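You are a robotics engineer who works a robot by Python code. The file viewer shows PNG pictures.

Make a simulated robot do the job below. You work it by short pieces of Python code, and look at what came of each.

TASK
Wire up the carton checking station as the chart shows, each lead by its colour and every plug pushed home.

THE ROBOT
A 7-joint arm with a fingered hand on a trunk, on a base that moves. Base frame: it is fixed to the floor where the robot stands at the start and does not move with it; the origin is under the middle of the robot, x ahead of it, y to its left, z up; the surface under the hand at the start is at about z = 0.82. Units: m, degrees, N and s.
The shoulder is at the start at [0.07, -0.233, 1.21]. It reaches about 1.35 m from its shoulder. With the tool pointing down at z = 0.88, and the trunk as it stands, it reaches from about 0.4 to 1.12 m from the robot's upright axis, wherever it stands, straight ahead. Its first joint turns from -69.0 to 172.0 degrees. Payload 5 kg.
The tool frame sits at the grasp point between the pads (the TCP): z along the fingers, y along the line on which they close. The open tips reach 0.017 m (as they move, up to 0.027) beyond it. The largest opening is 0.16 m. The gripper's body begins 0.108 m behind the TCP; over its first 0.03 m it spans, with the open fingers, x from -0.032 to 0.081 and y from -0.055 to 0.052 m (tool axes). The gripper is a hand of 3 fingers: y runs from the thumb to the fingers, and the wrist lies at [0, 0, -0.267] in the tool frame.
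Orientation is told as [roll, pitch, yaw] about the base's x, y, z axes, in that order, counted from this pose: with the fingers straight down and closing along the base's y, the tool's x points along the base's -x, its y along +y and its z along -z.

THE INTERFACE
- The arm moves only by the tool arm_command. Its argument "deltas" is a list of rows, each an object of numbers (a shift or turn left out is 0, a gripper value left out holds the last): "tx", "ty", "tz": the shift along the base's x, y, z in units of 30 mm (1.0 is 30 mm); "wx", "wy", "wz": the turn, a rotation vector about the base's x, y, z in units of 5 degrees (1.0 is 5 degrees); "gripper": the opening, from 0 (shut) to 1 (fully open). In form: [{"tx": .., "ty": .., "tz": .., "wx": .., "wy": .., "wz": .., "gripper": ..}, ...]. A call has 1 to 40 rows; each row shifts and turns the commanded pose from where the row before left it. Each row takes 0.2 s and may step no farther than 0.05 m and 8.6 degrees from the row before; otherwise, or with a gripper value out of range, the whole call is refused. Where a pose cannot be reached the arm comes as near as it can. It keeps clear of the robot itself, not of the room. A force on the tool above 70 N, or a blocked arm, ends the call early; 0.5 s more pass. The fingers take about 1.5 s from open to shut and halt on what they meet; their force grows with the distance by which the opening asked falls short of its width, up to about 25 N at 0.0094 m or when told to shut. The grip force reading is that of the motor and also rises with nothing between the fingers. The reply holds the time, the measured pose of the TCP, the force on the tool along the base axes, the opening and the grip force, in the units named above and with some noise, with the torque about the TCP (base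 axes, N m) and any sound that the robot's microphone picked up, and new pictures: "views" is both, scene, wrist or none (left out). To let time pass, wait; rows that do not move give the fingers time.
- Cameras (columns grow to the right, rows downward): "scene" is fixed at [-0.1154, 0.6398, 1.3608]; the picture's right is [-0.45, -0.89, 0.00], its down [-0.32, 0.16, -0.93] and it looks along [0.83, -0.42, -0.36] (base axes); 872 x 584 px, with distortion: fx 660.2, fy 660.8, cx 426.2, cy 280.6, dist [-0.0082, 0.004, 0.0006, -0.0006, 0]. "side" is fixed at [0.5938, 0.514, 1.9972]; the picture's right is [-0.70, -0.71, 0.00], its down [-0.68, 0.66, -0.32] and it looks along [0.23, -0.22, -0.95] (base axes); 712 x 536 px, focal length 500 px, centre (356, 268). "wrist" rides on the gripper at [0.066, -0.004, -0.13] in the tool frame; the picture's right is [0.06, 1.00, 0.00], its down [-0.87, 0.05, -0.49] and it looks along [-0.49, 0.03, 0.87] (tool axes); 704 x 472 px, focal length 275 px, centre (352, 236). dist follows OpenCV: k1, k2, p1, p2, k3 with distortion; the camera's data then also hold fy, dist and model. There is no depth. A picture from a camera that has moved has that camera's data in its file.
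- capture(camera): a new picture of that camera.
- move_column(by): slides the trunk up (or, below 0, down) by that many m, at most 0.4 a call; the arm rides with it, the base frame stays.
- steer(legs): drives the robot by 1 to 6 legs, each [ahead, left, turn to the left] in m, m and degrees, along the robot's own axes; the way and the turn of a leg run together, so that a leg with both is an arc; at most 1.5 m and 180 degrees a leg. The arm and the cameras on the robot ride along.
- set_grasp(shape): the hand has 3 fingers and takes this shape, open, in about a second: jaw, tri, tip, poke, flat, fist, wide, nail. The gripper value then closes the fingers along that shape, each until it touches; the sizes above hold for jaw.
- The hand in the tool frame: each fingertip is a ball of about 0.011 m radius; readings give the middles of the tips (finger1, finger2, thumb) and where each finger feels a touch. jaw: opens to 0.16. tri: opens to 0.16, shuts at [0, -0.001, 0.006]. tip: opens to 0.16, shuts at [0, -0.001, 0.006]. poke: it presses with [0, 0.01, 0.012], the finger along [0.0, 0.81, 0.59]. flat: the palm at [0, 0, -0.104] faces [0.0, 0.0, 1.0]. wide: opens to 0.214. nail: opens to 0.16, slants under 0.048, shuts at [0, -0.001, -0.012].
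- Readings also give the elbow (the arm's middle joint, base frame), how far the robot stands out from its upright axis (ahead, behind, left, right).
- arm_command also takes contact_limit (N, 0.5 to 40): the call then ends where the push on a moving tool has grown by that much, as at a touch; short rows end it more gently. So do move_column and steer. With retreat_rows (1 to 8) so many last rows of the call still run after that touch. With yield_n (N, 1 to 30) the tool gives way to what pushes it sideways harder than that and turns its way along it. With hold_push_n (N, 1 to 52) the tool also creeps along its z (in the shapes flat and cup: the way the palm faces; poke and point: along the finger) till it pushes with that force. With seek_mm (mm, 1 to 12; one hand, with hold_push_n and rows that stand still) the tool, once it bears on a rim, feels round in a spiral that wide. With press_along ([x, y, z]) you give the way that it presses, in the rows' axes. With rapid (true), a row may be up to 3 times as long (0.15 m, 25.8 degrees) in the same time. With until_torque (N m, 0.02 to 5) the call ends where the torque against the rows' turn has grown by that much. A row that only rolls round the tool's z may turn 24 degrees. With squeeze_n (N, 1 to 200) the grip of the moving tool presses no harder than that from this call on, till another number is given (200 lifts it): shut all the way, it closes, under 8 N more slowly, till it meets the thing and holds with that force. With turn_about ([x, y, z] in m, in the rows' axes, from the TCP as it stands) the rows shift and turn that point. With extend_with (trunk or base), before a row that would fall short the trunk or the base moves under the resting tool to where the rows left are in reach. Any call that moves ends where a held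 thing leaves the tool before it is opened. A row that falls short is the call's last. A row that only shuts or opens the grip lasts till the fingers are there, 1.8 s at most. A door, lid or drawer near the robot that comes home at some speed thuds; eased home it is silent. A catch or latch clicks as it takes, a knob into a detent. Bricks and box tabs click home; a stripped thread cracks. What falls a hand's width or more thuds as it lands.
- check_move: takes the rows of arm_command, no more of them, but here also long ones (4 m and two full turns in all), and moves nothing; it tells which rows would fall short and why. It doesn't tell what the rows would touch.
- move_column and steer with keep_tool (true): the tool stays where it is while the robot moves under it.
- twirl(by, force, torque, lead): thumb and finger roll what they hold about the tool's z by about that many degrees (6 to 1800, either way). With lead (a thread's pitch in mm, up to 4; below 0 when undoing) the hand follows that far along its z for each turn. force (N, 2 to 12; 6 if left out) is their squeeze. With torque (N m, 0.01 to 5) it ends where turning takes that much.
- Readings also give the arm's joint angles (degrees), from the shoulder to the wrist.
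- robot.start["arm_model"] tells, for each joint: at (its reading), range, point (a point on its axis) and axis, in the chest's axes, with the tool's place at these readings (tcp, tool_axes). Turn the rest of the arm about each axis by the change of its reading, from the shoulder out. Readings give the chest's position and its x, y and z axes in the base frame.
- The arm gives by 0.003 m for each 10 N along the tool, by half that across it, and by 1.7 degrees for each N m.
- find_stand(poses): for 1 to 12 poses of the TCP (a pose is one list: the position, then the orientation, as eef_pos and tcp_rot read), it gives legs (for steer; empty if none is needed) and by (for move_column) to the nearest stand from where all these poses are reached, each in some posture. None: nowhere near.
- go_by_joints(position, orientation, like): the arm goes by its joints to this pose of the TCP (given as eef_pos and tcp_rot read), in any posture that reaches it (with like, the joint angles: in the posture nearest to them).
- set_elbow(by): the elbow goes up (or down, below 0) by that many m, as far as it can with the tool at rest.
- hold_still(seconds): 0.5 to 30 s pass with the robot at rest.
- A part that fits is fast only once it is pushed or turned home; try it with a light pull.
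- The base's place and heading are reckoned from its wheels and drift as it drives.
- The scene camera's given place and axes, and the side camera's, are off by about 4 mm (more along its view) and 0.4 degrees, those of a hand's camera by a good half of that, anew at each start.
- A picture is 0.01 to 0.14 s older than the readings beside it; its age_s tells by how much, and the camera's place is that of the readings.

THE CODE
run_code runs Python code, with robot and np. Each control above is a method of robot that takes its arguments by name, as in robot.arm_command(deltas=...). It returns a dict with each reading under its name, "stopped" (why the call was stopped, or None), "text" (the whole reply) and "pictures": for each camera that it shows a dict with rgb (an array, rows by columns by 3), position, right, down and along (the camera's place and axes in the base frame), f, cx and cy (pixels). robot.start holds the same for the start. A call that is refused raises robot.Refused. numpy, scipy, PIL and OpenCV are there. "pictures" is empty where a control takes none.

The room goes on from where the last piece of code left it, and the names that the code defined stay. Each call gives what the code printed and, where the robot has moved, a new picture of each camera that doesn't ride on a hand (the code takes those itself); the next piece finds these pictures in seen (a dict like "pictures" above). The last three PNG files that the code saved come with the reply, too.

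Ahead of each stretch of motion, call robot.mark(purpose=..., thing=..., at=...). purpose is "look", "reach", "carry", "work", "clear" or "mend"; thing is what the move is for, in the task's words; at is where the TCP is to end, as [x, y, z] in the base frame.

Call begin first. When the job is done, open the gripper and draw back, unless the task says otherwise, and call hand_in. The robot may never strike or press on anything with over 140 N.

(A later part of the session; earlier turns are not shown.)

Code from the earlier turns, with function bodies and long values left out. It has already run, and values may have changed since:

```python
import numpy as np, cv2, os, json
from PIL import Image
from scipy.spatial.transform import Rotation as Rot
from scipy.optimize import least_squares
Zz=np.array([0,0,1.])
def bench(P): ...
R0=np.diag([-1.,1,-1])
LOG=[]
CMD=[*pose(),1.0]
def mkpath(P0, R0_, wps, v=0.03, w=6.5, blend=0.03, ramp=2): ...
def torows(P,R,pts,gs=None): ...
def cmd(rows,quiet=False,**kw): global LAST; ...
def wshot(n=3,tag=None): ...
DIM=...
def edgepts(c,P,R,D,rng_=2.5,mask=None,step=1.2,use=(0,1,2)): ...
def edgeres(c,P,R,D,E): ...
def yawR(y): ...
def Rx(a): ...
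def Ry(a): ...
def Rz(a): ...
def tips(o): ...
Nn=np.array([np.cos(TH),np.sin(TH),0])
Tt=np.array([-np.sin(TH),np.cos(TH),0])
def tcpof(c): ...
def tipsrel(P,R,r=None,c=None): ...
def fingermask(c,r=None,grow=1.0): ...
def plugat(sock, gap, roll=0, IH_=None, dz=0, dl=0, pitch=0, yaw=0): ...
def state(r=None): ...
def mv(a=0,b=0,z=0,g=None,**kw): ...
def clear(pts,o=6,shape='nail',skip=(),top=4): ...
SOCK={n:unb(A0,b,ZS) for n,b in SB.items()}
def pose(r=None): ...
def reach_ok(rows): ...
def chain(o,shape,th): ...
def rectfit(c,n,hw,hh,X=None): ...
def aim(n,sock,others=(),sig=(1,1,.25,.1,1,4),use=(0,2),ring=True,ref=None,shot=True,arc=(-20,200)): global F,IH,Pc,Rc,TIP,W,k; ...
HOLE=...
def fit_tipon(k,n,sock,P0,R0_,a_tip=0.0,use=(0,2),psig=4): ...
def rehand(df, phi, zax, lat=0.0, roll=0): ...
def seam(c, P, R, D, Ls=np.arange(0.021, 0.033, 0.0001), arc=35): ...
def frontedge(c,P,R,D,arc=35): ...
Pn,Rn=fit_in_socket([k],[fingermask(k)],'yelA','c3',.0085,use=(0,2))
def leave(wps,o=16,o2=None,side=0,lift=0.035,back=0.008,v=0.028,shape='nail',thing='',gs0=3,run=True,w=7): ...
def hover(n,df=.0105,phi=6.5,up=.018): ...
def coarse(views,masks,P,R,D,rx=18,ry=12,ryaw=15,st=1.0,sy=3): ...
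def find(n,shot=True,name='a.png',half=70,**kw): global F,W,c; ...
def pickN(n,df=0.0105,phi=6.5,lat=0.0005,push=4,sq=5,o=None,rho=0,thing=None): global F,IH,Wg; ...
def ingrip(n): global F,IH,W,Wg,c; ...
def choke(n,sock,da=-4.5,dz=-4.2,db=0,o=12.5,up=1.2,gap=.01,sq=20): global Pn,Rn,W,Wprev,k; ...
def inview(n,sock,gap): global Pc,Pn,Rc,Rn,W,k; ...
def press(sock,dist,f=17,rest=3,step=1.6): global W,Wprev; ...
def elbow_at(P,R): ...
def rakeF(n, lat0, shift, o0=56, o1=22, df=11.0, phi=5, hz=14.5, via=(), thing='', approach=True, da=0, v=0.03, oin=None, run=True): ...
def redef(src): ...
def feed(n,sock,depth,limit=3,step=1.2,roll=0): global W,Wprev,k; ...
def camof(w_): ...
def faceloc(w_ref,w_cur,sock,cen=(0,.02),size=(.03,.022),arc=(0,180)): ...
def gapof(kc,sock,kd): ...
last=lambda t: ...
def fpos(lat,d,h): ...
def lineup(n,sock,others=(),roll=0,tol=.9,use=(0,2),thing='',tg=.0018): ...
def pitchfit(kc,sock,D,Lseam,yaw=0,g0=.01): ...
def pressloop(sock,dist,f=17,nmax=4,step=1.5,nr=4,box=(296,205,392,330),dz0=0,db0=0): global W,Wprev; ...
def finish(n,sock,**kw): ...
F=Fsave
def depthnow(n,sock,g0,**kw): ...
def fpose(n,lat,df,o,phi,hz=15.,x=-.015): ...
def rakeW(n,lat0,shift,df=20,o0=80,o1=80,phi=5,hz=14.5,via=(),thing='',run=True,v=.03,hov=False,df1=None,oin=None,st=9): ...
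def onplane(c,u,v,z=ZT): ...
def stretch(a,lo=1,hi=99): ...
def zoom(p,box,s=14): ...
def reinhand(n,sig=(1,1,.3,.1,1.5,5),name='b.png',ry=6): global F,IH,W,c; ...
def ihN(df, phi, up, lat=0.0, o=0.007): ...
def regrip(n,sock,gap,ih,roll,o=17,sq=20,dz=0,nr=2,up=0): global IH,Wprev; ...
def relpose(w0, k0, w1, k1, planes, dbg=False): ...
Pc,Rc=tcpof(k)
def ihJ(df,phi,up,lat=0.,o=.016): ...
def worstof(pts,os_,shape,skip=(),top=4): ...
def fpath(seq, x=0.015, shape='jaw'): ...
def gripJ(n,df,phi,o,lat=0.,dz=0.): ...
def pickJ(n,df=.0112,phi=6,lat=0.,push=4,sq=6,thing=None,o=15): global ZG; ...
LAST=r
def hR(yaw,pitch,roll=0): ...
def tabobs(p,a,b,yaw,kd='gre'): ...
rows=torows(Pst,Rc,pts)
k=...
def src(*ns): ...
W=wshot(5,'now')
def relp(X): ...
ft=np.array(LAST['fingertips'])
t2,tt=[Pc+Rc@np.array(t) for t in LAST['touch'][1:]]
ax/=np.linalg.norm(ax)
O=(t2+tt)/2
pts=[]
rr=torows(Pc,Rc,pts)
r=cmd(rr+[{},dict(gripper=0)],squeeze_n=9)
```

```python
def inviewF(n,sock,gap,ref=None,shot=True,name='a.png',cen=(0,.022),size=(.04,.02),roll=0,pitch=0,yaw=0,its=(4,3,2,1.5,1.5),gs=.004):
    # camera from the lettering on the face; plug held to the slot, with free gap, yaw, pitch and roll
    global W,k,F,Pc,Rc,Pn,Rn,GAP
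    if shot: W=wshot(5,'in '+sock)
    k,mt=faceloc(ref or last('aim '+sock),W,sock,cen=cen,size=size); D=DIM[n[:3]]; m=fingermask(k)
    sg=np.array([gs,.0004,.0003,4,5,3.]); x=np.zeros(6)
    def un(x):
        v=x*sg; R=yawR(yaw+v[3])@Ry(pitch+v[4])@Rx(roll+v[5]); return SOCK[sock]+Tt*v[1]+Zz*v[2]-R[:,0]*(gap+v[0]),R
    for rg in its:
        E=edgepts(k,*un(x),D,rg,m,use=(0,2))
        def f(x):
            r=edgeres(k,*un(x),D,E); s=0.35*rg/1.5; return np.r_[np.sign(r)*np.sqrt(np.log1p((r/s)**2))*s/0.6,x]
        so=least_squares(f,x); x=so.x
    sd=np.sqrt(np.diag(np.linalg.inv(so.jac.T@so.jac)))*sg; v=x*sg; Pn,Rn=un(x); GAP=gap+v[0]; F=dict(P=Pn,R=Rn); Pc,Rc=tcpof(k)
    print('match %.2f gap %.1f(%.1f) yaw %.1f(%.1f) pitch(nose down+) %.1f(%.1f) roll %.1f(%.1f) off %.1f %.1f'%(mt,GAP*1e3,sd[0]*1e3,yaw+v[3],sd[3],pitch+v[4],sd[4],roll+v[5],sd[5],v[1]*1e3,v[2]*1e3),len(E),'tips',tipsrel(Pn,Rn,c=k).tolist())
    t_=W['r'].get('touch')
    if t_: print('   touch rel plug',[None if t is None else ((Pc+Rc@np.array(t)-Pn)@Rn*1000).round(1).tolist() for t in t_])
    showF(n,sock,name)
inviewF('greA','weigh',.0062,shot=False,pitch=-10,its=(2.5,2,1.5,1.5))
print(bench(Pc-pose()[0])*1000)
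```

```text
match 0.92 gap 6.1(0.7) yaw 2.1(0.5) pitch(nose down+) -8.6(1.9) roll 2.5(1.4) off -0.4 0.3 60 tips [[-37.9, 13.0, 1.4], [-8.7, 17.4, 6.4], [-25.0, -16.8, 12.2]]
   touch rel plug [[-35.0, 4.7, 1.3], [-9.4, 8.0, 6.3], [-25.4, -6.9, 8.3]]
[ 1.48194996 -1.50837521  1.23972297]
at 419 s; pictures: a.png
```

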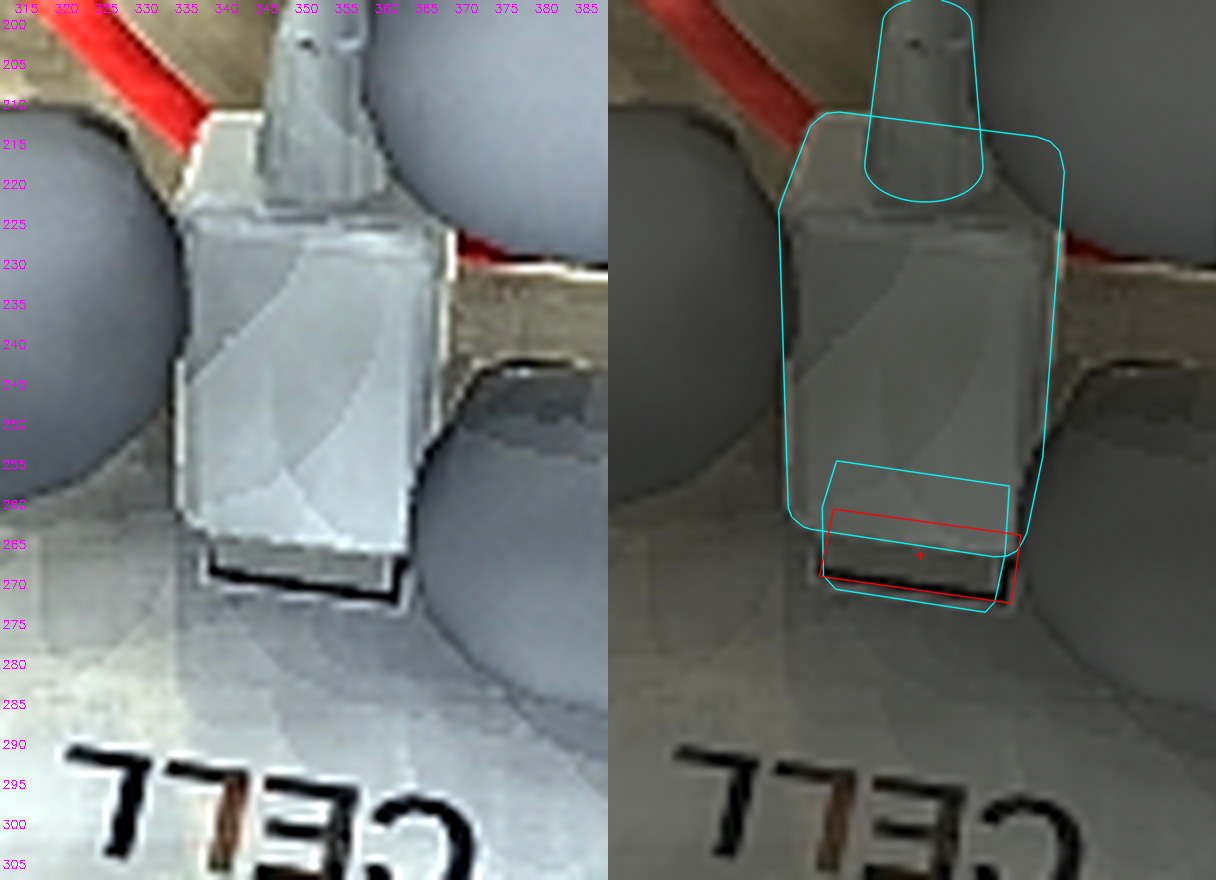

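```python
def swing(sock,pitch=0,yaw=0,roll=0,da=0,nr=2,dz=0,db=0):
    # turn the hand about the socket's mouth
    Y=yawR(0); w_=Rot.from_matrix(Y@Rz(yaw)@Ry(pitch)@Rx(roll)@Y.T).as_rotvec(); pts=[]
    for f in np.arange(1,nr+1)/nr:
        Q=Rot.from_rotvec(w_*f).as_matrix(); pts.append((SOCK[sock]+Q@(Pc-SOCK[sock])+(Nn*da+Zz*dz+Tt*db)*f/1000,Q@Rc))
    return torows(Pc,Rc,pts),pts
rr,pts=swing('weigh',pitch=6,yaw=-1.5,da=.3)
print(bench(pts[-1][0]-Pc)*1000); Ps=pose()[0]; CMD[0],CMD[1]=pose()
robot.mark(purpose='work',thing='grey plug: seat it part-way in the weighing cell socket to change grip',at=(Ps+Nn*.004+Zz*.002).tolist())
r=cmd(rr,squeeze_n=14); state(); Ps=pose()[0]
r=cmd([mv(1.0)]*5,contact_limit=6); state(); print('moved',(bench(pose()[0]-Ps)*1000).round(1))
Wprev=W
inviewF('greA','weigh',.0045,pitch=-2,its=(2.5,2,1.5,1.5))
```

```text
[-0.38987486  0.71894351  2.84208576]
t 419.5 pos [0.9623, 0.0841, 0.8453] rot [-7.1, -14.3, 17.7] F [-1.0, 0.7, 1.1] open 0.008 grip 13.9 stop None
   err mm [ 0.  -0.2 -0.2] deg [0.1 0.  0.1] q [98.6, 66.4, -118.5, 93.5, -61.7, -12.3, 35.4] elb [ 0.51 -0.37  1.35]
   F bench [-0.7  1.   1.1] mean None touch [[0.0143, 0.0037, -0.0085], [-0.0132, 0.0086, -0.0073], [0.0013, -0.0083, -0.0102]] | []
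t 420.8 pos [0.9626, 0.0838, 0.8455] rot [-7.3, -14.3, 17.5] F [-3.8, -0.1, 1.6] open 0.0081 grip 14.0 stop stopped in row 4: the force on the tool changed by as much as was asked; the commanded pose now lies on the row's line, as far along as the tool got
   err mm [-4.8 -0.6 -0. ] deg [-0.  -0.  -0.2] q [98.5, 66.3, -118.4, 93.3, -61.9, -12.3, 35.6] elb [ 0.51 -0.37  1.35]
   F bench [-3.6  1.1  1.6] mean None touch [[0.0141, 0.0033, -0.009], [-0.0144, 0.0076, -0.0077], [0.0007, -0.0077, -0.0109]] | []
moved [ 0.2 -0.4  0.2]
match 0.92 gap 4.9(0.7) yaw -0.3(0.5) pitch(nose down+) -5.0(2.3) roll 1.5(1.6) off -0.3 0.2 48 tips [[-39.4, 13.0, 4.9], [-9.1, 15.9, 8.9], [-25.3, -14.7, 14.2]]
   touch rel plug [[-37.9, 3.3, 3.7], [-9.4, 7.5, 6.4], [-25.1, -7.2, 9.4]]
at 421 s; pictures: scene, side, a.png
```

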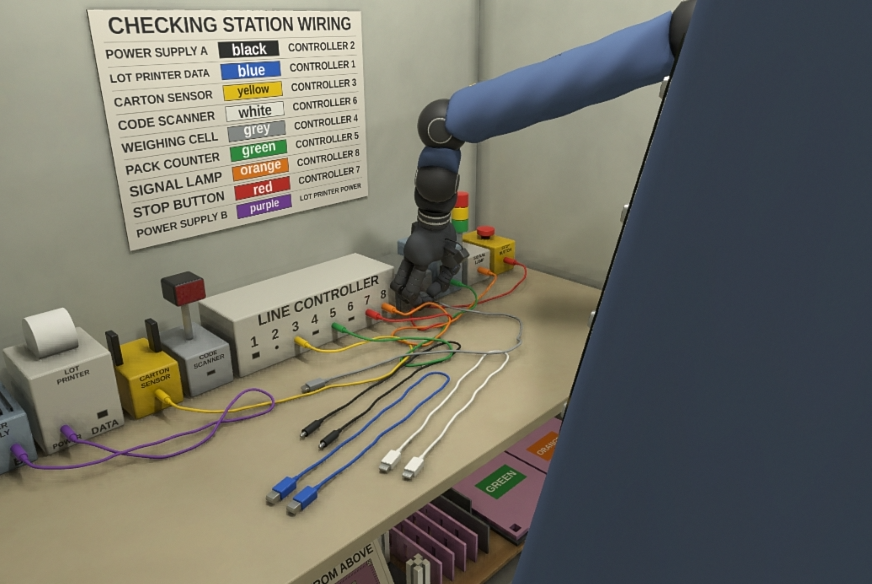

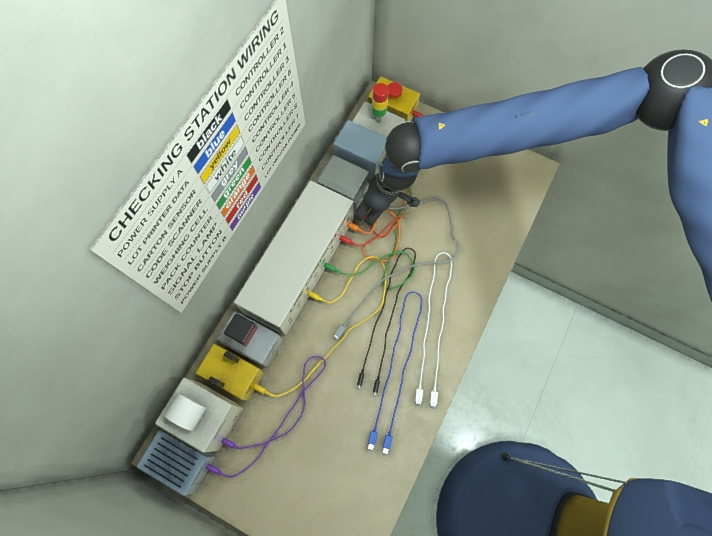

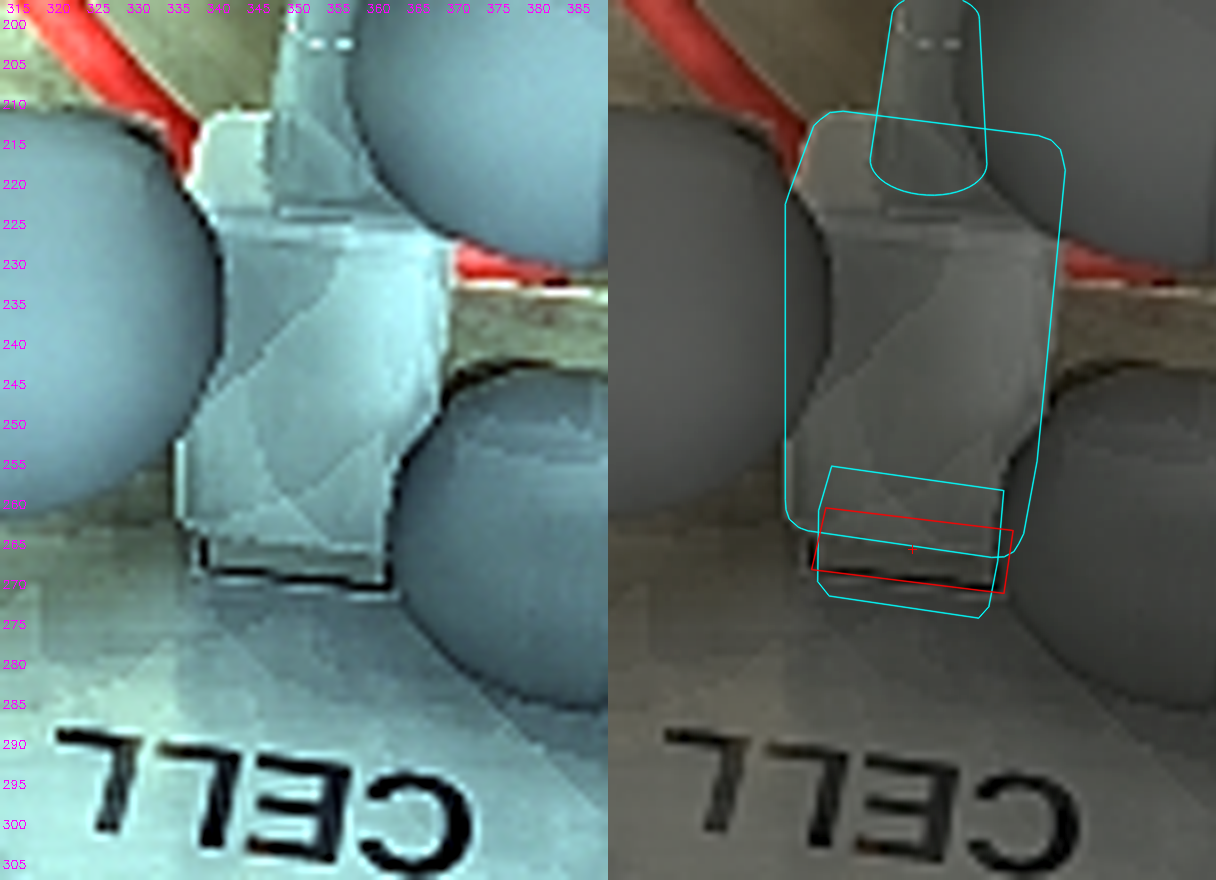

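```python
print({k_:(v.get('pl'),v.get('pw'),v.get('L'),v.get('w')) for k_,v in DIM.items()}, HOLE)
idx=[i for i,(r_,kw,res) in enumerate(LOG) if 'snap' in res['text']]
print(idx,len(LOG))
for i in idx[-7:]:
    Pe=np.array(LOG[i][2]['eef_pos']); print('---',i,[l for l in LOG[i][2]['text'].split('\n') if 'snap' in l], 'b',bench(Pe)[1].round(3))
    for j in range(i-7,i+2):
        r_,kw,res=LOG[j]; d=bench(np.array(res['eef_pos'])-Pe)*1000
        if abs(d[0])<20 and abs(d[1])<15: print('  ',j,d.round(1),bench(np.array(res['wrist_force'],float)).round(1),round(res['opening']*1000,1),res['finger_force'],{k_:v for k_,v in kw.items() if k_!='press_along'},'STOP' if res['stopped'] else '')
print('now')
Pe=np.array(LOG[-1][2]['eef_pos'])
for j in range(len(LOG)-14,len(LOG)):
    r_,kw,res=LOG[j]; d=bench(np.array(res['eef_pos'])-Pe)*1000
    print('  ',j,d.round(1),res['tcp_rot'],bench(np.array(res['wrist_force'],float)).round(1),res['ft_torque'],round(res['opening']*1000,1),res['finger_force'],{k_:v for k_,v in kw.items() if k_!='press_along'},'STOP' if res['stopped'] else '')
```

```text
{'pur': (0.0095, 0.0055, 0.027, 0.0118), 'bla': (0.0095, 0.0055, 0.027, 0.0118), 'yel': (0.014, 0.0035, 0.027, 0.0119), 'grn': (0.014, 0.0035, 0.027, 0.0119), 'red': (0.0303, 0.0062, 0.0273, 0.0139), 'ora': (0.0303, 0.0062, 0.0273, 0.0139), 'gre': (0.0088, 0.012, 0.028, 0.016), 'whi': (0.0088, 0.012, 0.028, 0.016), 'blu': (0.011, 0.012, 0.027, 0.017)} {'psA': 0.00325, 'psB': 0.00325, 'prP': 0.00325, 'c2': 0.00325, 'c3': 0.0022, 'carton': 0.0022, 'c5': 0.0022, 'count': 0.0022, 'c7': 0.0036, 'c8': 0.0036, 'lamp': 0.0036, 'stop': 0.0036}
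[32, 44, 63, 76, 92, 109, 126, 143, 158, 175] 206
--- 76 ['heard: snap'] b 0.321
   70 [-14.3  -0.6   0.2] [ 0.8  0.4 -0.2] 4.0 5.5 {'squeeze_n': 6} 
   71 [-12.4  -0.    1.5] [-0.1  0.1 -0.1] 4.0 5.6 {} 
   72 [-8.2 -1.4  1.3] [-2.4 -1.1  0. ] 3.9 6.3 {'contact_limit': 3} STOP
   73 [-12.1   0.4  -0.9] [-2.4  0.4 -0.5] 3.4 20.2 {'squeeze_n': 20} 
   74 [-5.3 -0.5 -0.8] [-16.7  -0.1   3.4] 1.2 19.9 {'hold_push_n': 17} 
   75 [-5.5 -1.6  0.9] [-14.8   2.    0.2] 1.0 20.2 {'hold_push_n': 17} 
   76 [0. 0. 0.] [-16.7  -0.5   0.4] 1.0 19.9 {'hold_push_n': 18} 
   77 [-0.5 -0.2  1.1] [-0.2  0.1 -0.1] 16.5 0.0 {} 
--- 92 ['heard: snap'] b -0.125
   88 [-19.9   0.1  -2. ] [-0.6  1.1  1.3] 6.7 7.2 {'contact_limit': 3.5} STOP
   90 [-11.3   0.5  -1.6] [-16.2  -1.2   4.5] 4.9 19.7 {'hold_push_n': 15} 
   91 [-7.4  0.2 -0.5] [-14.7  -1.9   3.8] 4.8 19.6 {'hold_push_n': 16} 
   92 [0. 0. 0.] [-9.8 -1.6  0.1] 4.4 20.2 {'hold_push_n': 16} 
   93 [ 0.5 -0.4 -1.1] [-14.4  -1.6   1.9] 4.4 19.9 {'hold_push_n': 16} 
--- 109 ['heard: snap'] b -0.004
   102 [-18.   -2.2   0.9] [-0.4 -0.5 -0.3] 4.9 5.9 {'squeeze_n': 6} 
   103 [-12.3  -0.    3.3] [-0.1 -0.6 -0.2] 4.9 6.3 {} 
   104 [-12.5  -0.5   3.1] [-0.1  0.6  0.8] 4.9 5.6 {} 
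   105 [-8.2  1.   0.8] [-0.1 -1.3  0.1] 4.6 6.0 {'contact_limit': 3} STOP
   106 [-7.2 -1.1  1.6] [-3.1 -0.6  0.5] 4.4 6.0 {'hold_push_n': 3.5} 
   107 [-11.8  -0.8  -2. ] [-0.   0.9 -1.5] 3.1 13.6 {'squeeze_n': 20} 
   108 [-3.3 -0.6 -0.6] [-9.5  0.9  0.7] 2.8 19.6 {'hold_push_n': 17} 
   109 [0. 0. 0.] [-17.2   0.5  -0.6] 2.8 19.9 {'hold_push_n': 17} 
   110 [ 1.  -0.6  0.9] [-0.5 -0.  -0.3] 17.1 0.1 {} 
--- 126 ['heard: snap'] b -0.31
   119 [-5.7 -1.6  2.9] [-1.6  0.4  0.9] 3.7 6.0 {'contact_limit': 3} STOP
   120 [-11.5  -0.1  -1.5] [-0.1 -0.8 -1.1] 3.7 20.1 {'squeeze_n': 20} 
   121 [-5.   0.  -3.2] [-20.3   1.5   1.8] 1.6 20.2 {'hold_push_n': 17} 
   122 [-5.2  0.4 -3.2] [-14.4  -1.    2.1] 1.6 20.3 {'hold_push_n': 17} 
   123 [-4.6  0.4 -2.7] [-19.3   0.3   2.4] 1.6 20.7 {'hold_push_n': 17} 
   124 [-5.6 -0.4 -2.8] [-17.4  -0.2   1.3] 1.5 20.2 {'hold_push_n': 17} 
   125 [-4.8  0.1 -0.6] [-10.4  -1.7  -1.6] 1.3 19.9 {'hold_push_n': 13} 
   126 [0. 0. 0.] [-17.6   0.5   1.9] 1.4 19.9 {'hold_push_n': 17} 
   127 [ 1.6 -0.2  2.2] [ 0.2 -0.5 -0.2] 15.2 0.1 {} 
--- 143 ['heard: snap'] b -0.496
   142 [-3.9 -0.  -0.2] [-10.1  -1.1   1.2] 5.4 20.7 {'hold_push_n': 16} 
   143 [0. 0. 0.] [-15.9  -0.    1.5] 5.3 20.1 {'hold_push_n': 17} 
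   144 [0.9 1.2 0.6] [ 0.7 -0.5  0.2] 19.5 0.0 {} 
--- 158 ['heard: snap'] b -0.089
   155 [-14.3   3.6  -0.5] [-12.    0.6   3.7] 3.1 16.0 {'hold_push_n': 13} 
   156 [-15.5  -1.6  -0.5] [ 0.7  0.7 -0.6] 5.8 14.2 {'squeeze_n': 20} 
   157 [-5.   1.4  1.4] [-12.3  -0.4   1.1] 4.1 19.9 {'hold_push_n': 17} 
   158 [0. 0. 0.] [-15.9  -0.1   3. ] 4.1 20.2 {'hold_push_n': 17} 
   159 [0.6 0.6 0.5] [-0.3 -0.9  0.3] 17.4 0.1 {} 
--- 175 ['heard: snap'] b -0.406
   170 [-18.5   1.   -0.7] [-1.2  0.4  0.9] 6.2 7.1 {'contact_limit': 3} STOP
   171 [-17.7   1.1   0.5] [-2.   1.3  1.1] 4.2 20.1 {'squeeze_n': 20} 
   172 [-8.2  0.3  1.8] [-12.8   1.3   1.8] 3.7 19.9 {'hold_push_n': 15} 
   173 [-12.    0.1  -1.4] [-1.5  0.8  1. ] 7.1 19.8 {'squeeze_n': 20} 
   174 [-1.6 -0.  -0.8] [-11.8  -0.7   3.3] 5.5 20.1 {'hold_push_n': 17} 
   175 [0. 0. 0.] [-17.2   1.2   2.6] 5.4 20.0 {'hold_push_n': 17} 
   176 [-0.2 -0.5 -0.2] [ 0.5  0.5 -0.7] 17.4 0.0 {} 
now
   192 [-94.1 593.1 -27.6] [0.0, 0.2, -53.5] [0.7 1.6 3. ] [0.03, -0.05, 0.01] 10.1 6.0 {'hold_push_n': 4} 
   193 [-93.8 592.3  -3.6] [-0.1, 0.2, -53.5] [ 0.8 -0.5 -0.7] [-0.02, -0.01, -0.01] 9.8 6.4 {} 
   194 [-149.1  170.7   89.6] [0.3, -0.3, -66.9] [-0.2  0.1 -1. ] [-0.03, -0.04, 0.04] 7.3 8.1 {'squeeze_n': 8} 
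   195 [ -72.3 -146.6  203.1] [22.2, -8.2, -67.2] [ 0.3  0.  -0.6] [-0.01, 0.04, 0.03] 7.2 7.7 {} 
   196 [-139.1 -253.8  251.6] [28.9, -14.8, -67.4] [ 0.7  0.5 -0.4] [0.01, -0.03, -0.04] 7.1 8.0 {} 
   197 [-20.5   2.4   4.5] [15.0, 4.5, 18.8] [-0.1  0.7  0.6] [-0.01, -0.03, -0.02] 7.0 7.6 {'squeeze_n': 8} 
   198 [-13.2   4.3  -0.5] [17.3, 5.2, 21.5] [-0.1  0.   0.4] [0.01, -0.01, 0.0] 7.0 7.8 {} 
   199 [-9.2  4.2  1.4] [18.3, 5.2, 22.1] [-0.7 -0.5  0.2] [-0.03, 0.0, -0.03] 6.7 8.2 {'contact_limit': 2.5} STOP
   200 [-5.5  3.9 -0.1] [18.3, 5.2, 22.1] [-8.  -1.   1.3] [0.05, -0.07, -0.01] 6.8 8.1 {'hold_push_n': 7} 
   201 [-5.2  2.6  0.5] [18.3, 5.1, 22.2] [0.7 1.8 0.8] [-0.02, -0.05, 0.03] 12.1 0.2 {} 
   202 [-1.9  1.6 -1.3] [1.6, -11.2, 17.8] [ 0.3  1.3 -0.2] [0.02, -0.01, 0.05] 12.3 0.0 {} 
   203 [ 0.2 -0.2 -2.8] [-7.4, -20.3, 19.2] [-0.5  1.5 -0.2] [-0.03, -0.01, -0.02] 9.9 8.4 {'squeeze_n': 9} 
   204 [-0.2  0.4 -0.2] [-7.1, -14.3, 17.7] [-0.7  1.   1.1] [0.03, -0.03, 0.06] 8.0 13.9 {'squeeze_n': 14} 
   205 [0. 0. 0.] [-7.3, -14.3, 17.5] [-3.6  1.1  1.6] [0.01, -0.09, 0.03] 8.1 14.0 {'contact_limit': 6} STOP
at 421 s; pictures: none, as the robot has not moved
```

```python
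r=robot.hold_still(seconds=0.6); LAST=r; print(r['text'])
Wprev=W
inviewF('greA','weigh',.005,pitch=-5,its=(2.5,2,1.5,1.5))
```

```text
t: 421.4
eef_pos: [0.9626, 0.0837, 0.8456]
tcp_rot: [-7.3, -14.3, 17.5]
wrist_force: [-2.1, 1.5, 0.1]
mean force: [-2.33, 0.1, 0.7]
ft_torque: [0.01, -0.02, 0.03]
opening: 0.008
finger_force: 14.2
shape: nail
fingertips: [[0.0154, 0.0127, -0.0119], [-0.0152, 0.0155, -0.0114], [0.0001, -0.0158, -0.0144]]
touch: [[0.014, 0.0044, -0.0092], [-0.0137, 0.009, -0.0078], [0.0006, -0.0081, -0.012]]
joint angles: [98.5, 66.3, -118.4, 93.3, -61.9, -12.3, 35.6]
elbow: [0.5979, -0.1945, 1.3503]
trunk travel left (down, up): [-0.721, 0.219]
robot x, y, heading: [-0.019, 0.3162, 26.2]
stands out: [0.809, 0.28, 0.28, 0.831]
chest position: [-0.0089, 0.3133, 1.3291]
chest axes: [[0.8971, 0.4419, -0.0036], [-0.4418, 0.8971, 0.0058], [0.0058, -0.0036, 1.0]]
match 0.91 gap 4.8(0.7) yaw -0.3(0.5) pitch(nose down+) -4.7(2.3) roll 2.1(1.7) off -0.2 0.2 48 tips [[-39.5, 13.0, 4.7], [-9.2, 15.9, 8.9], [-25.4, -14.6, 14.3]]
   touch rel plug [[-37.8, 4.4, 3.7], [-10.2, 8.9, 6.2], [-25.3, -7.4, 10.7]]
at 421 s; pictures: scene, side, a.png
```

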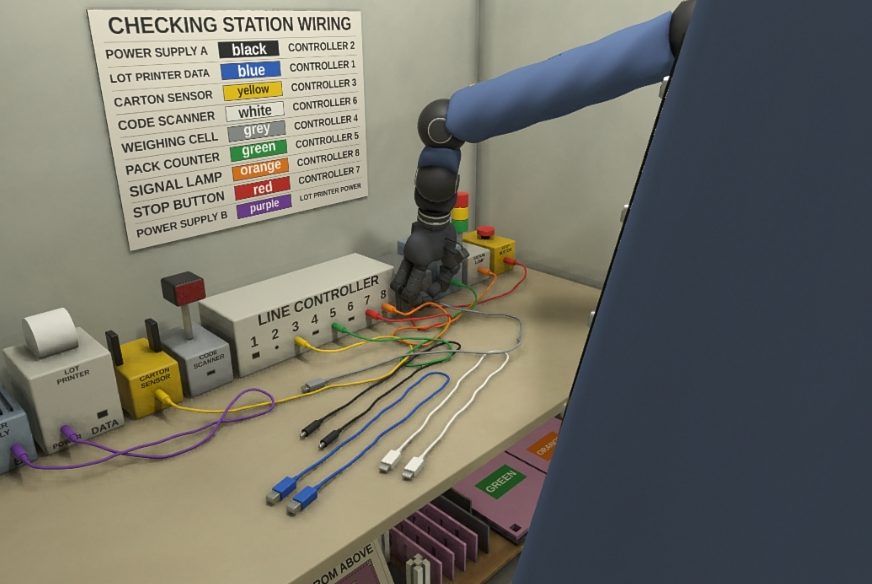

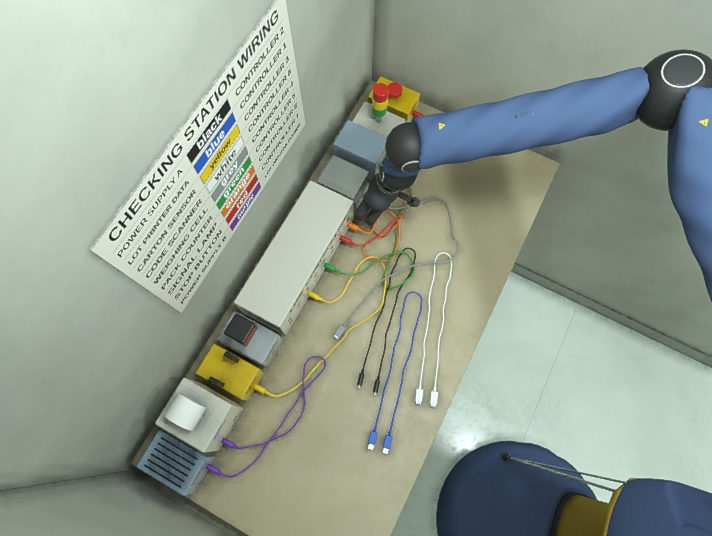

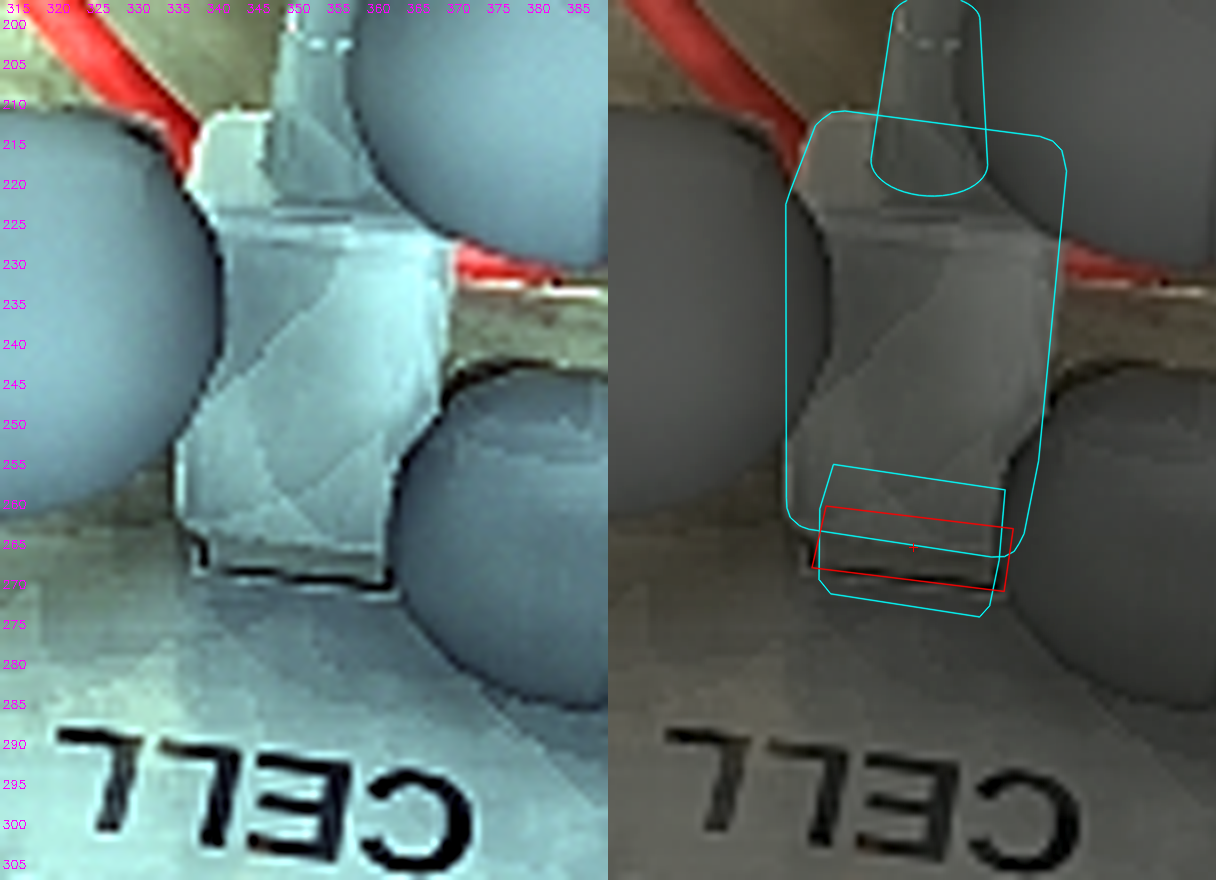

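```python
robot.mark(purpose='clear',thing='grey plug resting in the weighing cell socket, to change grip',at=pose()[0].tolist())
CMD[0],CMD[1]=pose()
r=cmd([mv(-.3,0,0,g=21),{}]); state(); print(r['fingertips'])
Wprev=W
inviewF('greA','weigh',.005,pitch=-7,its=(3,2.5,2,1.5,1.5))
```

```text
t 422.5 pos [0.963, 0.0837, 0.8455] rot [-7.3, -14.2, 17.5] F [0.3, 0.1, 0.0] open 0.0208 grip 0.0 stop None
   err mm [ 0.7 -0.1 -0.1] deg [-0.   0.1 -0. ] q [98.5, 66.2, -118.4, 93.3, -62.0, -12.3, 35.6] elb [ 0.51 -0.37  1.35]
   F bench [0.3 0.  0. ] mean None touch None | []
[[0.0154, 0.0209, -0.0125], [-0.0151, 0.0212, -0.0113], [0.0001, -0.023, -0.0134]]
match 0.92 gap 5.1(0.5) yaw -0.2(0.4) pitch(nose down+) -5.5(1.4) roll 1.9(1.0) off -0.0 0.3 120 tips [[-38.7, 20.9, 4.5], [-8.4, 21.1, 7.9], [-24.6, -22.2, 14.6]]
at 423 s; pictures: scene, side, a.png
```

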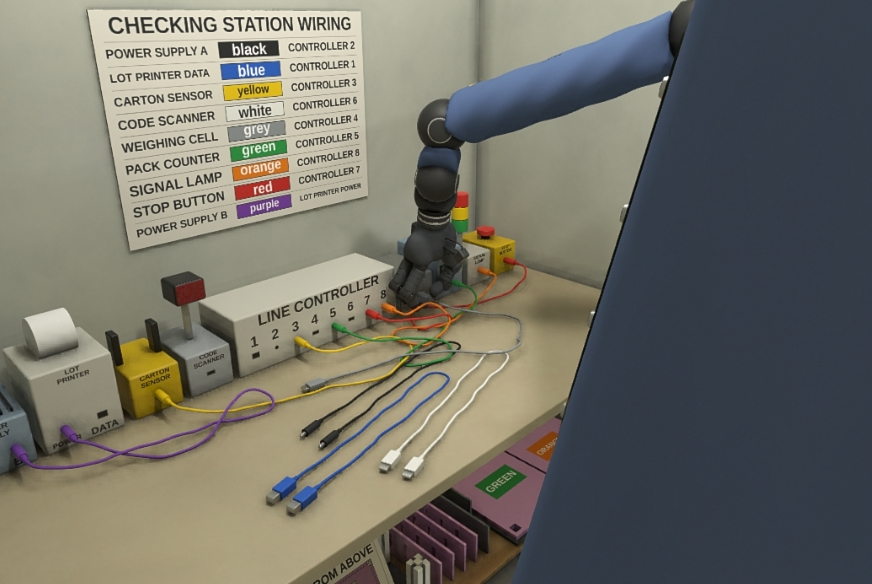

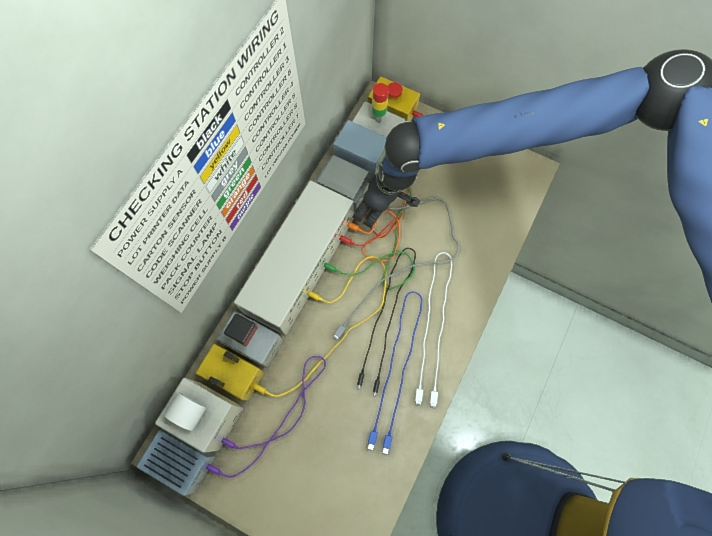

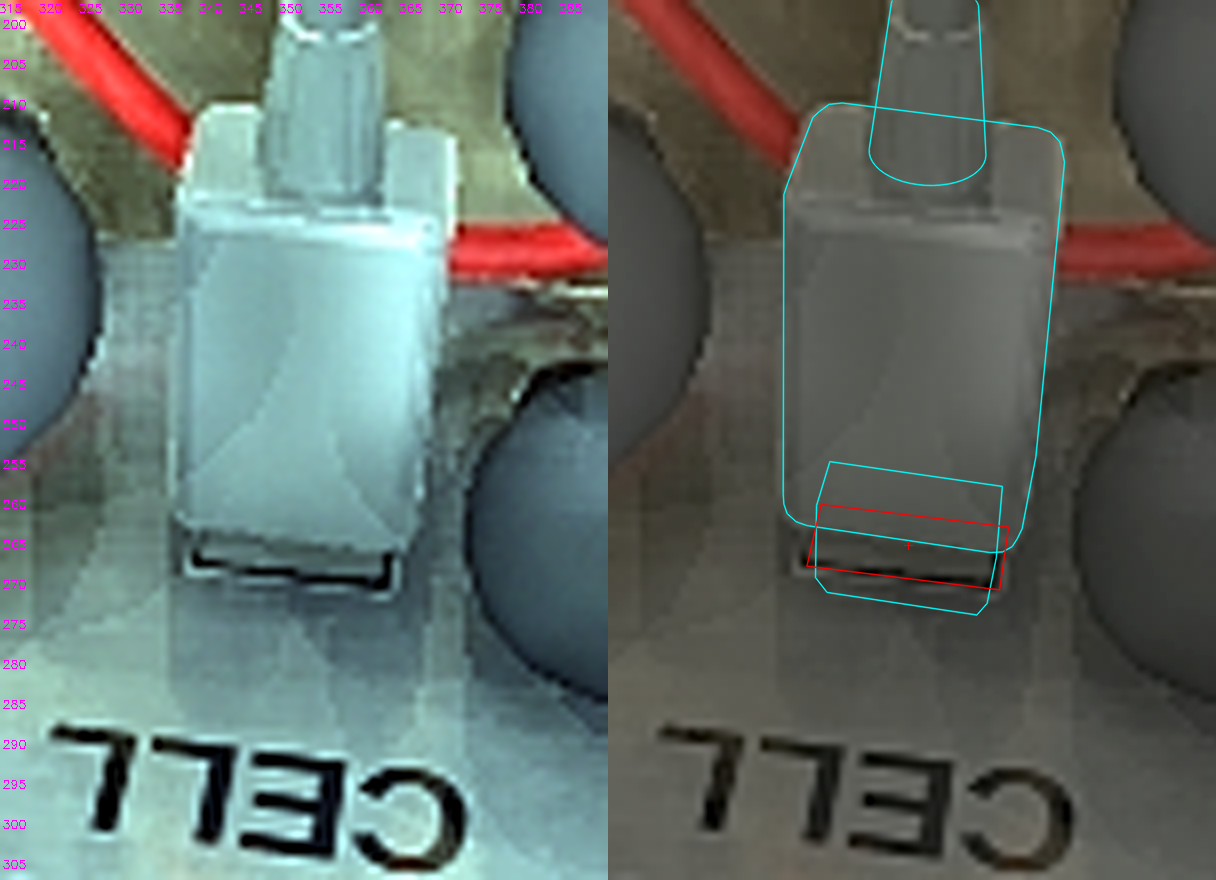

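```python
Image.fromarray(np.asarray(W['rgb']).astype(np.uint8)).resize((1408,944),Image.LANCZOS).save('a.png')
print(chain(12,'jaw',0),chain(12,'jaw',1))
for df in (11.5,):
  for phi in (0,4,8,12):
    for up in (0,2,3,4):
        ih=ihJ(df/1000,phi,up/1000,0,.012); P,R=plugat('c4',0,IH_=ih); T=tips(.012)@R.T+P
        print(df,phi,up,clear([(P,R)],o=12,shape='jaw',top=3),((T-SOCK['c4'])@yawR(0)*1000).round(1).tolist() if up==0 else '')
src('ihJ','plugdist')
```

```text
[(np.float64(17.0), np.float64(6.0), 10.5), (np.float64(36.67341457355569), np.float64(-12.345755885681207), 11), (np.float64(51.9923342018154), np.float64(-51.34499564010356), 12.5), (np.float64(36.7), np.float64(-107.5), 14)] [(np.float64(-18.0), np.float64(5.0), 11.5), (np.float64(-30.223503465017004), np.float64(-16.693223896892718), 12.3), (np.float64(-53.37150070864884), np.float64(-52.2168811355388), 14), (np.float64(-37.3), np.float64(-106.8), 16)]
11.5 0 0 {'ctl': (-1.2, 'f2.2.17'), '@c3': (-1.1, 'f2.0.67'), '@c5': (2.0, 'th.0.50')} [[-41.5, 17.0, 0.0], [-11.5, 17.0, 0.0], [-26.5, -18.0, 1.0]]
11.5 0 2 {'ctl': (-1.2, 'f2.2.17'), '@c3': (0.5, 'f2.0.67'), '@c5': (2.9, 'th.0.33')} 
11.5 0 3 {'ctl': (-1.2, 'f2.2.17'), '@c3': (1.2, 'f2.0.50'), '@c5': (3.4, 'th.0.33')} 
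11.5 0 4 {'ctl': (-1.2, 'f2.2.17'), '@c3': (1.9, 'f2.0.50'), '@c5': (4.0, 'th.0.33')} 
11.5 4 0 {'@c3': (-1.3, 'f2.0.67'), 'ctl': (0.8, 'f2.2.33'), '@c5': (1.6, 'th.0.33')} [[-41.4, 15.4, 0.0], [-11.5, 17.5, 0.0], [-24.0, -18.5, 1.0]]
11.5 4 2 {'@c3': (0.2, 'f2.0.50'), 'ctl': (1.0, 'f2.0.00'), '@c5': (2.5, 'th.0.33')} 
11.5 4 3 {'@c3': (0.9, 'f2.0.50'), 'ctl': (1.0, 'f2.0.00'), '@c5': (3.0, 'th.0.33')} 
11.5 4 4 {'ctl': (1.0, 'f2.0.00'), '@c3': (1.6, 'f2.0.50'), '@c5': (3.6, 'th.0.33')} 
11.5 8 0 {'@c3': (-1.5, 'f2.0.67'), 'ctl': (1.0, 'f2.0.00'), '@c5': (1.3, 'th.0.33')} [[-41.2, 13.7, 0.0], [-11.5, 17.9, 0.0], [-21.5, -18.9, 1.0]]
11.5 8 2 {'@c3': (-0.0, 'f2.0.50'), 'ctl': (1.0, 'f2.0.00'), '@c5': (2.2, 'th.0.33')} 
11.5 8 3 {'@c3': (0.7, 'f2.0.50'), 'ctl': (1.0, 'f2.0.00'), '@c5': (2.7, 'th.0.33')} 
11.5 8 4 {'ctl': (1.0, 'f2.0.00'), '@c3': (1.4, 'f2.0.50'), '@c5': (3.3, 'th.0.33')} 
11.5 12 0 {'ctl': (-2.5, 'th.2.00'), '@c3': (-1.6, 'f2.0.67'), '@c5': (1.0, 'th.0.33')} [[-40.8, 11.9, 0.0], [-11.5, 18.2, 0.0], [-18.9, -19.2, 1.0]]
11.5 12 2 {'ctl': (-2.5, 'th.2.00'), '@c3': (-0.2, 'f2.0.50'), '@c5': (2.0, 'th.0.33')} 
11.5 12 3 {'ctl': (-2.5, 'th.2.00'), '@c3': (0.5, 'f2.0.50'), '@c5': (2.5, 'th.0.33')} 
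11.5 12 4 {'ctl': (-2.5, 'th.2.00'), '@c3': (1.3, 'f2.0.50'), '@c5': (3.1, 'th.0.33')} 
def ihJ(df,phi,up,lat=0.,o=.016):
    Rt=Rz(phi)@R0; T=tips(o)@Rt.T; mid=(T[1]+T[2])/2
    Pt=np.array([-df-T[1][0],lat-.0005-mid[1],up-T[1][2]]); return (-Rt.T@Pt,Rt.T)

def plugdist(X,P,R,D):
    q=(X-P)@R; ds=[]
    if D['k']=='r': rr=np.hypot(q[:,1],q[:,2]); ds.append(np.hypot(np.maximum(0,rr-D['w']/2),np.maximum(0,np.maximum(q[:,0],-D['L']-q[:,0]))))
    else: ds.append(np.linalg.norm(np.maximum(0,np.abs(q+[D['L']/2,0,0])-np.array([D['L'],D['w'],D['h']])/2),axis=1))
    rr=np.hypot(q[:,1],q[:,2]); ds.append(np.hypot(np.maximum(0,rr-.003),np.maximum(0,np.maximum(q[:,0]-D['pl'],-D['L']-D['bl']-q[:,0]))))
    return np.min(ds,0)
at 423 s; pictures: a.png
```

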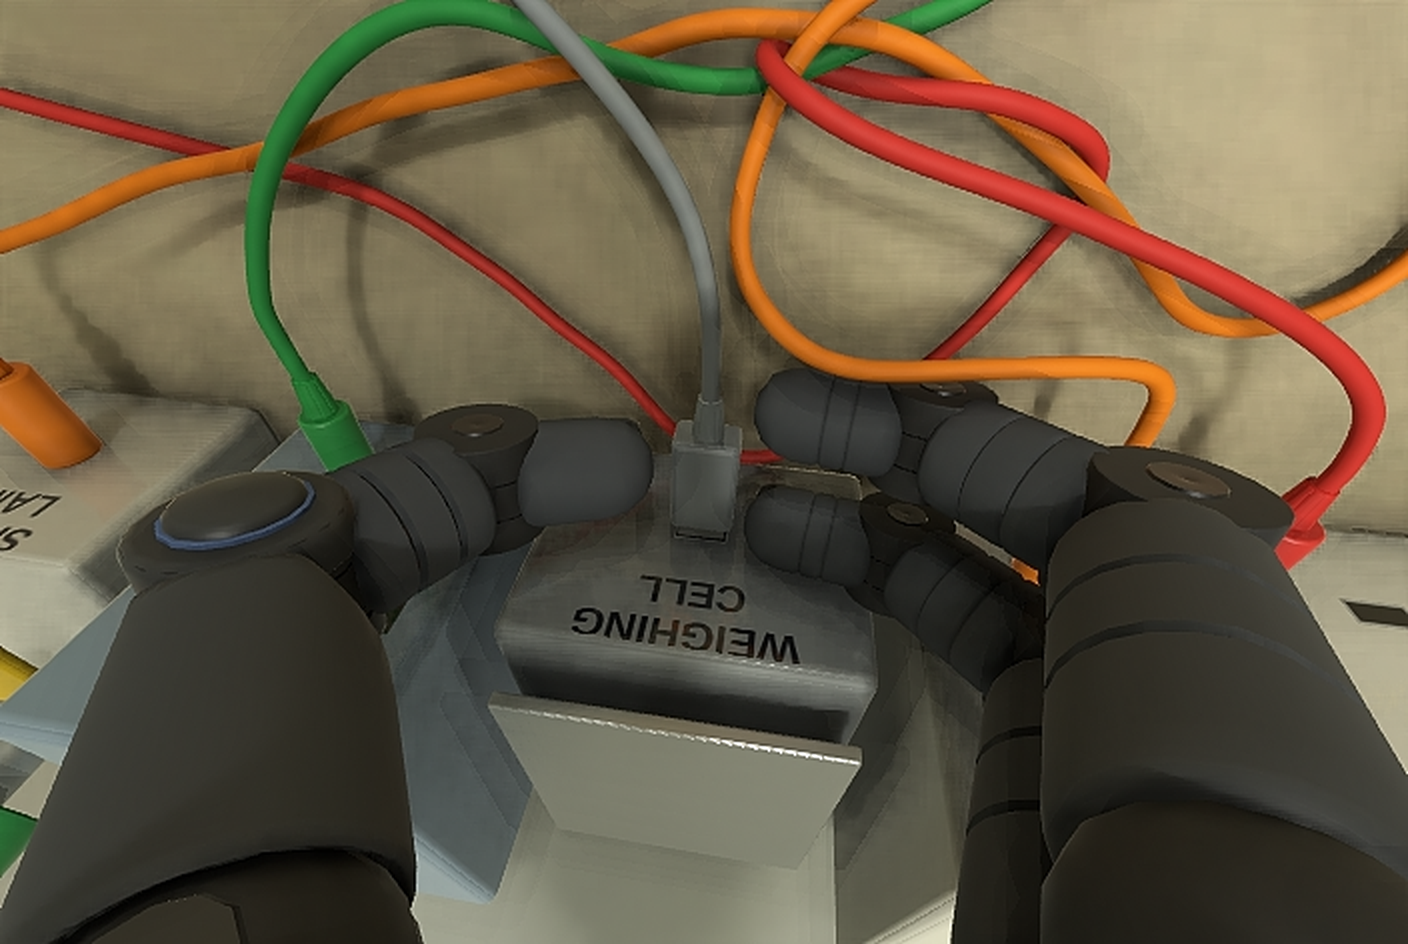

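```python
def ihJ2(df,phi,up,roll=0,lat=0.,o=.012,pitch=0):
    Rt=Rx(roll)@Ry(-pitch)@Rz(phi)@R0; T=tips(o)@Rt.T; mid=(T[1]+T[2])/2
    Pt=np.array([-df-T[1][0],lat-.0005-mid[1],up-T[1][2]]); return (-Rt.T@Pt,Rt.T)
ihc=ihJ2(.0118,6,.0027,roll=3)
P,R=plugat('c4',0,IH_=ihc); print(clear([(P,R)],o=12,shape='jaw',top=3),((tips(.012)@R.T+P-SOCK['c4'])@yawR(0)*1000).round(1).tolist())
Rg=Rn@ihc[1].T; Pg=Pn-Rg@ihc[0]; print('grip',bench(Pg),'now',bench(Pc),clear([(Pg,Rg)],o=22,shape='jaw'))
Ph=Pg+Zz*.046-Nn*.004
pts=mkpath(Pc,Rc,[(Pc+Zz*.022+Nn*.0005,Rot.from_rotvec(Rot.from_matrix(Rg@Rc.T).as_rotvec()*.6).as_matrix()@Rc),(Ph,Rg)],v=.016,w=6,blend=.01)
print(len(pts),worstof(pts,[21]*len(pts),'nail'))
print('open',clear([(Ph,Rg)],o=160,shape='jaw'),clear([(Ph,Rg)],o=90,shape='jaw'))
rr=torows(Pc,Rc,pts); CMD[0],CMD[1]=pose(); print(reach_ok(rr))
```

```text
{'ctl': (1.3, 'f2.0.00'), '@c3': (1.3, 'f2.0.50'), '@c5': (1.3, 'th.0.50')} [[-41.6, 14.6, 2.5], [-11.8, 17.7, 2.7], [-23.1, -18.7, 1.8]]
grip [ 0.93840057 -0.21211669  0.85660382] now [ 0.94222709 -0.21239806  0.84711456] {'weigh': (7.1, 'f2.0.00'), 'ctl': (15.2, 'f2.1.83'), 'count': (15.7, 'th.2.00'), 'table': (17.8, 'th.0.00')}
6 {'weigh': (3.9, 'f2.0.00', 0), 'ctl': (7.3, 'f2.1.17', 0), 'count': (16.8, 'th.1.33', 2), '@c8': (26.1, 'f2.1.17', 0)}
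open {'count': (12.7, 'th.0.00'), 'ctl': (18.6, 'f2.0.00'), '@count': (22.2, 'th.0.00'), '@c8': (36.1, 'f2.0.00')} {'ctl': (14.8, 'f2.0.00'), 'count': (16.5, 'th.0.00'), 'weigh': (17.7, 'f2.0.00'), '@count': (40.2, 'th.0.00')}
True
at 423 s; pictures: scene, side
```

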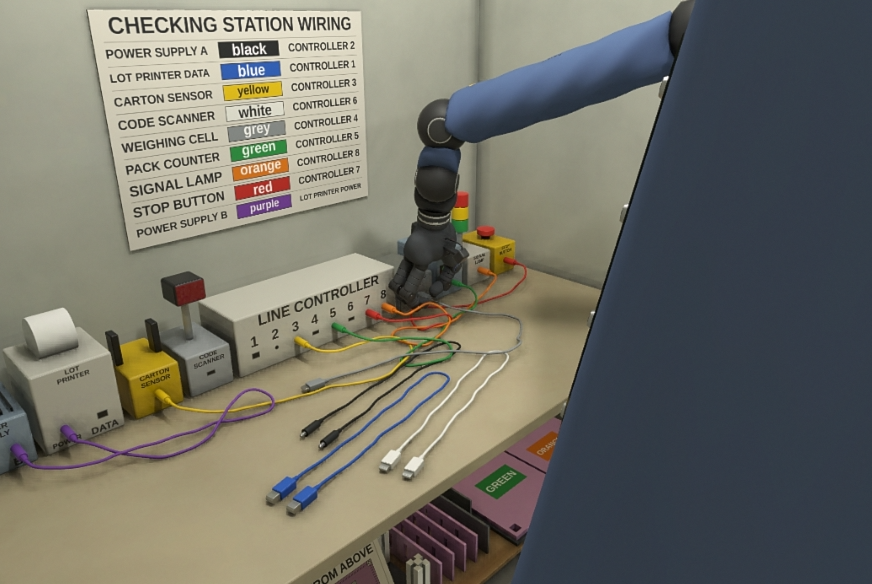

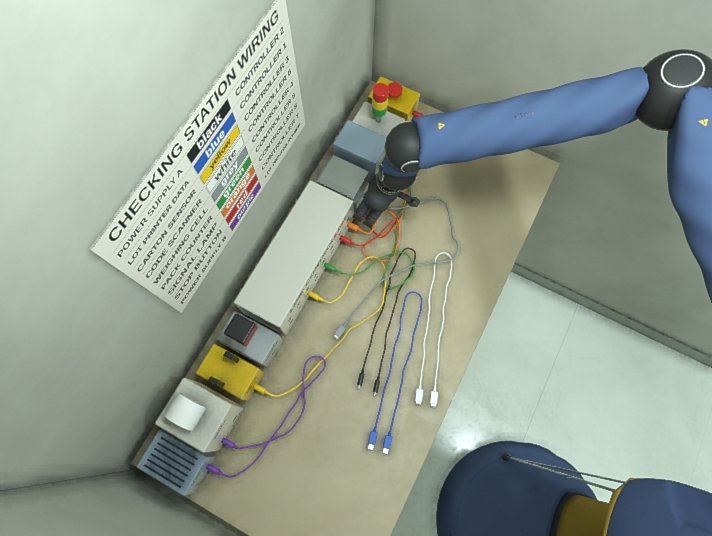

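```python
robot.mark(purpose='clear',thing='grey plug resting in the weighing cell socket, to change to the narrow jaw grip',at=Ph.tolist())
OFF=Pc-pose()[0]
r=cmd(rr); state()
LAST=robot.set_grasp(shape='jaw')
robot.mark(purpose='reach',thing='grey plug',at=Pg.tolist())
CMD[0],CMD[1]=pose()
pts=[(Ph,Rg)]+[(Ph+(Pg+Zz*.02-Ph)*f,Rg) for f in(.3,.7,1)]
rr=torows(Ph,Rg,pts); rr[0]={'gripper':23/160}
r=cmd(rr,squeeze_n=12); state(); print(r['fingertips'])
Wprev=W
inviewF('greA','weigh',.0051,pitch=-5.5,roll=1.5,its=(3,2.5,2,1.5,1.5))
Image.fromarray(np.asarray(W['rgb']).astype(np.uint8)).resize((1408,944),Image.LANCZOS).save('b.png')
```

```text
Traceback (most recent call last):
  File "code237", line 3, in <module>
    r=cmd(rr); state()
  File "code13", line 39, in cmd
    P,R=pose(r)
        ~~~~^^^
  File "code65", line 5, in pose
    r=r or LAST; return _corr(np.array(r['eef_pos'],float),rpy2R(r['tcp_rot']))
                        ~~~~~^^^^^^^^^^^^^^^^^^^^^^^^^^^^^^^^^^^^^^^^^^^^^^^^^^
  File "code65", line 3, in _corr
    def _corr(P,R): Rr=Rz(OFF[3]); o=np.array([0.8,0.4,0]); return Rr@(P-o)+o+OFF[:3],Rr@R
                          ~~~^^^
IndexError: index 3 is out of bounds for axis 0 with size 3
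at 424 s; pictures: scene, side
```

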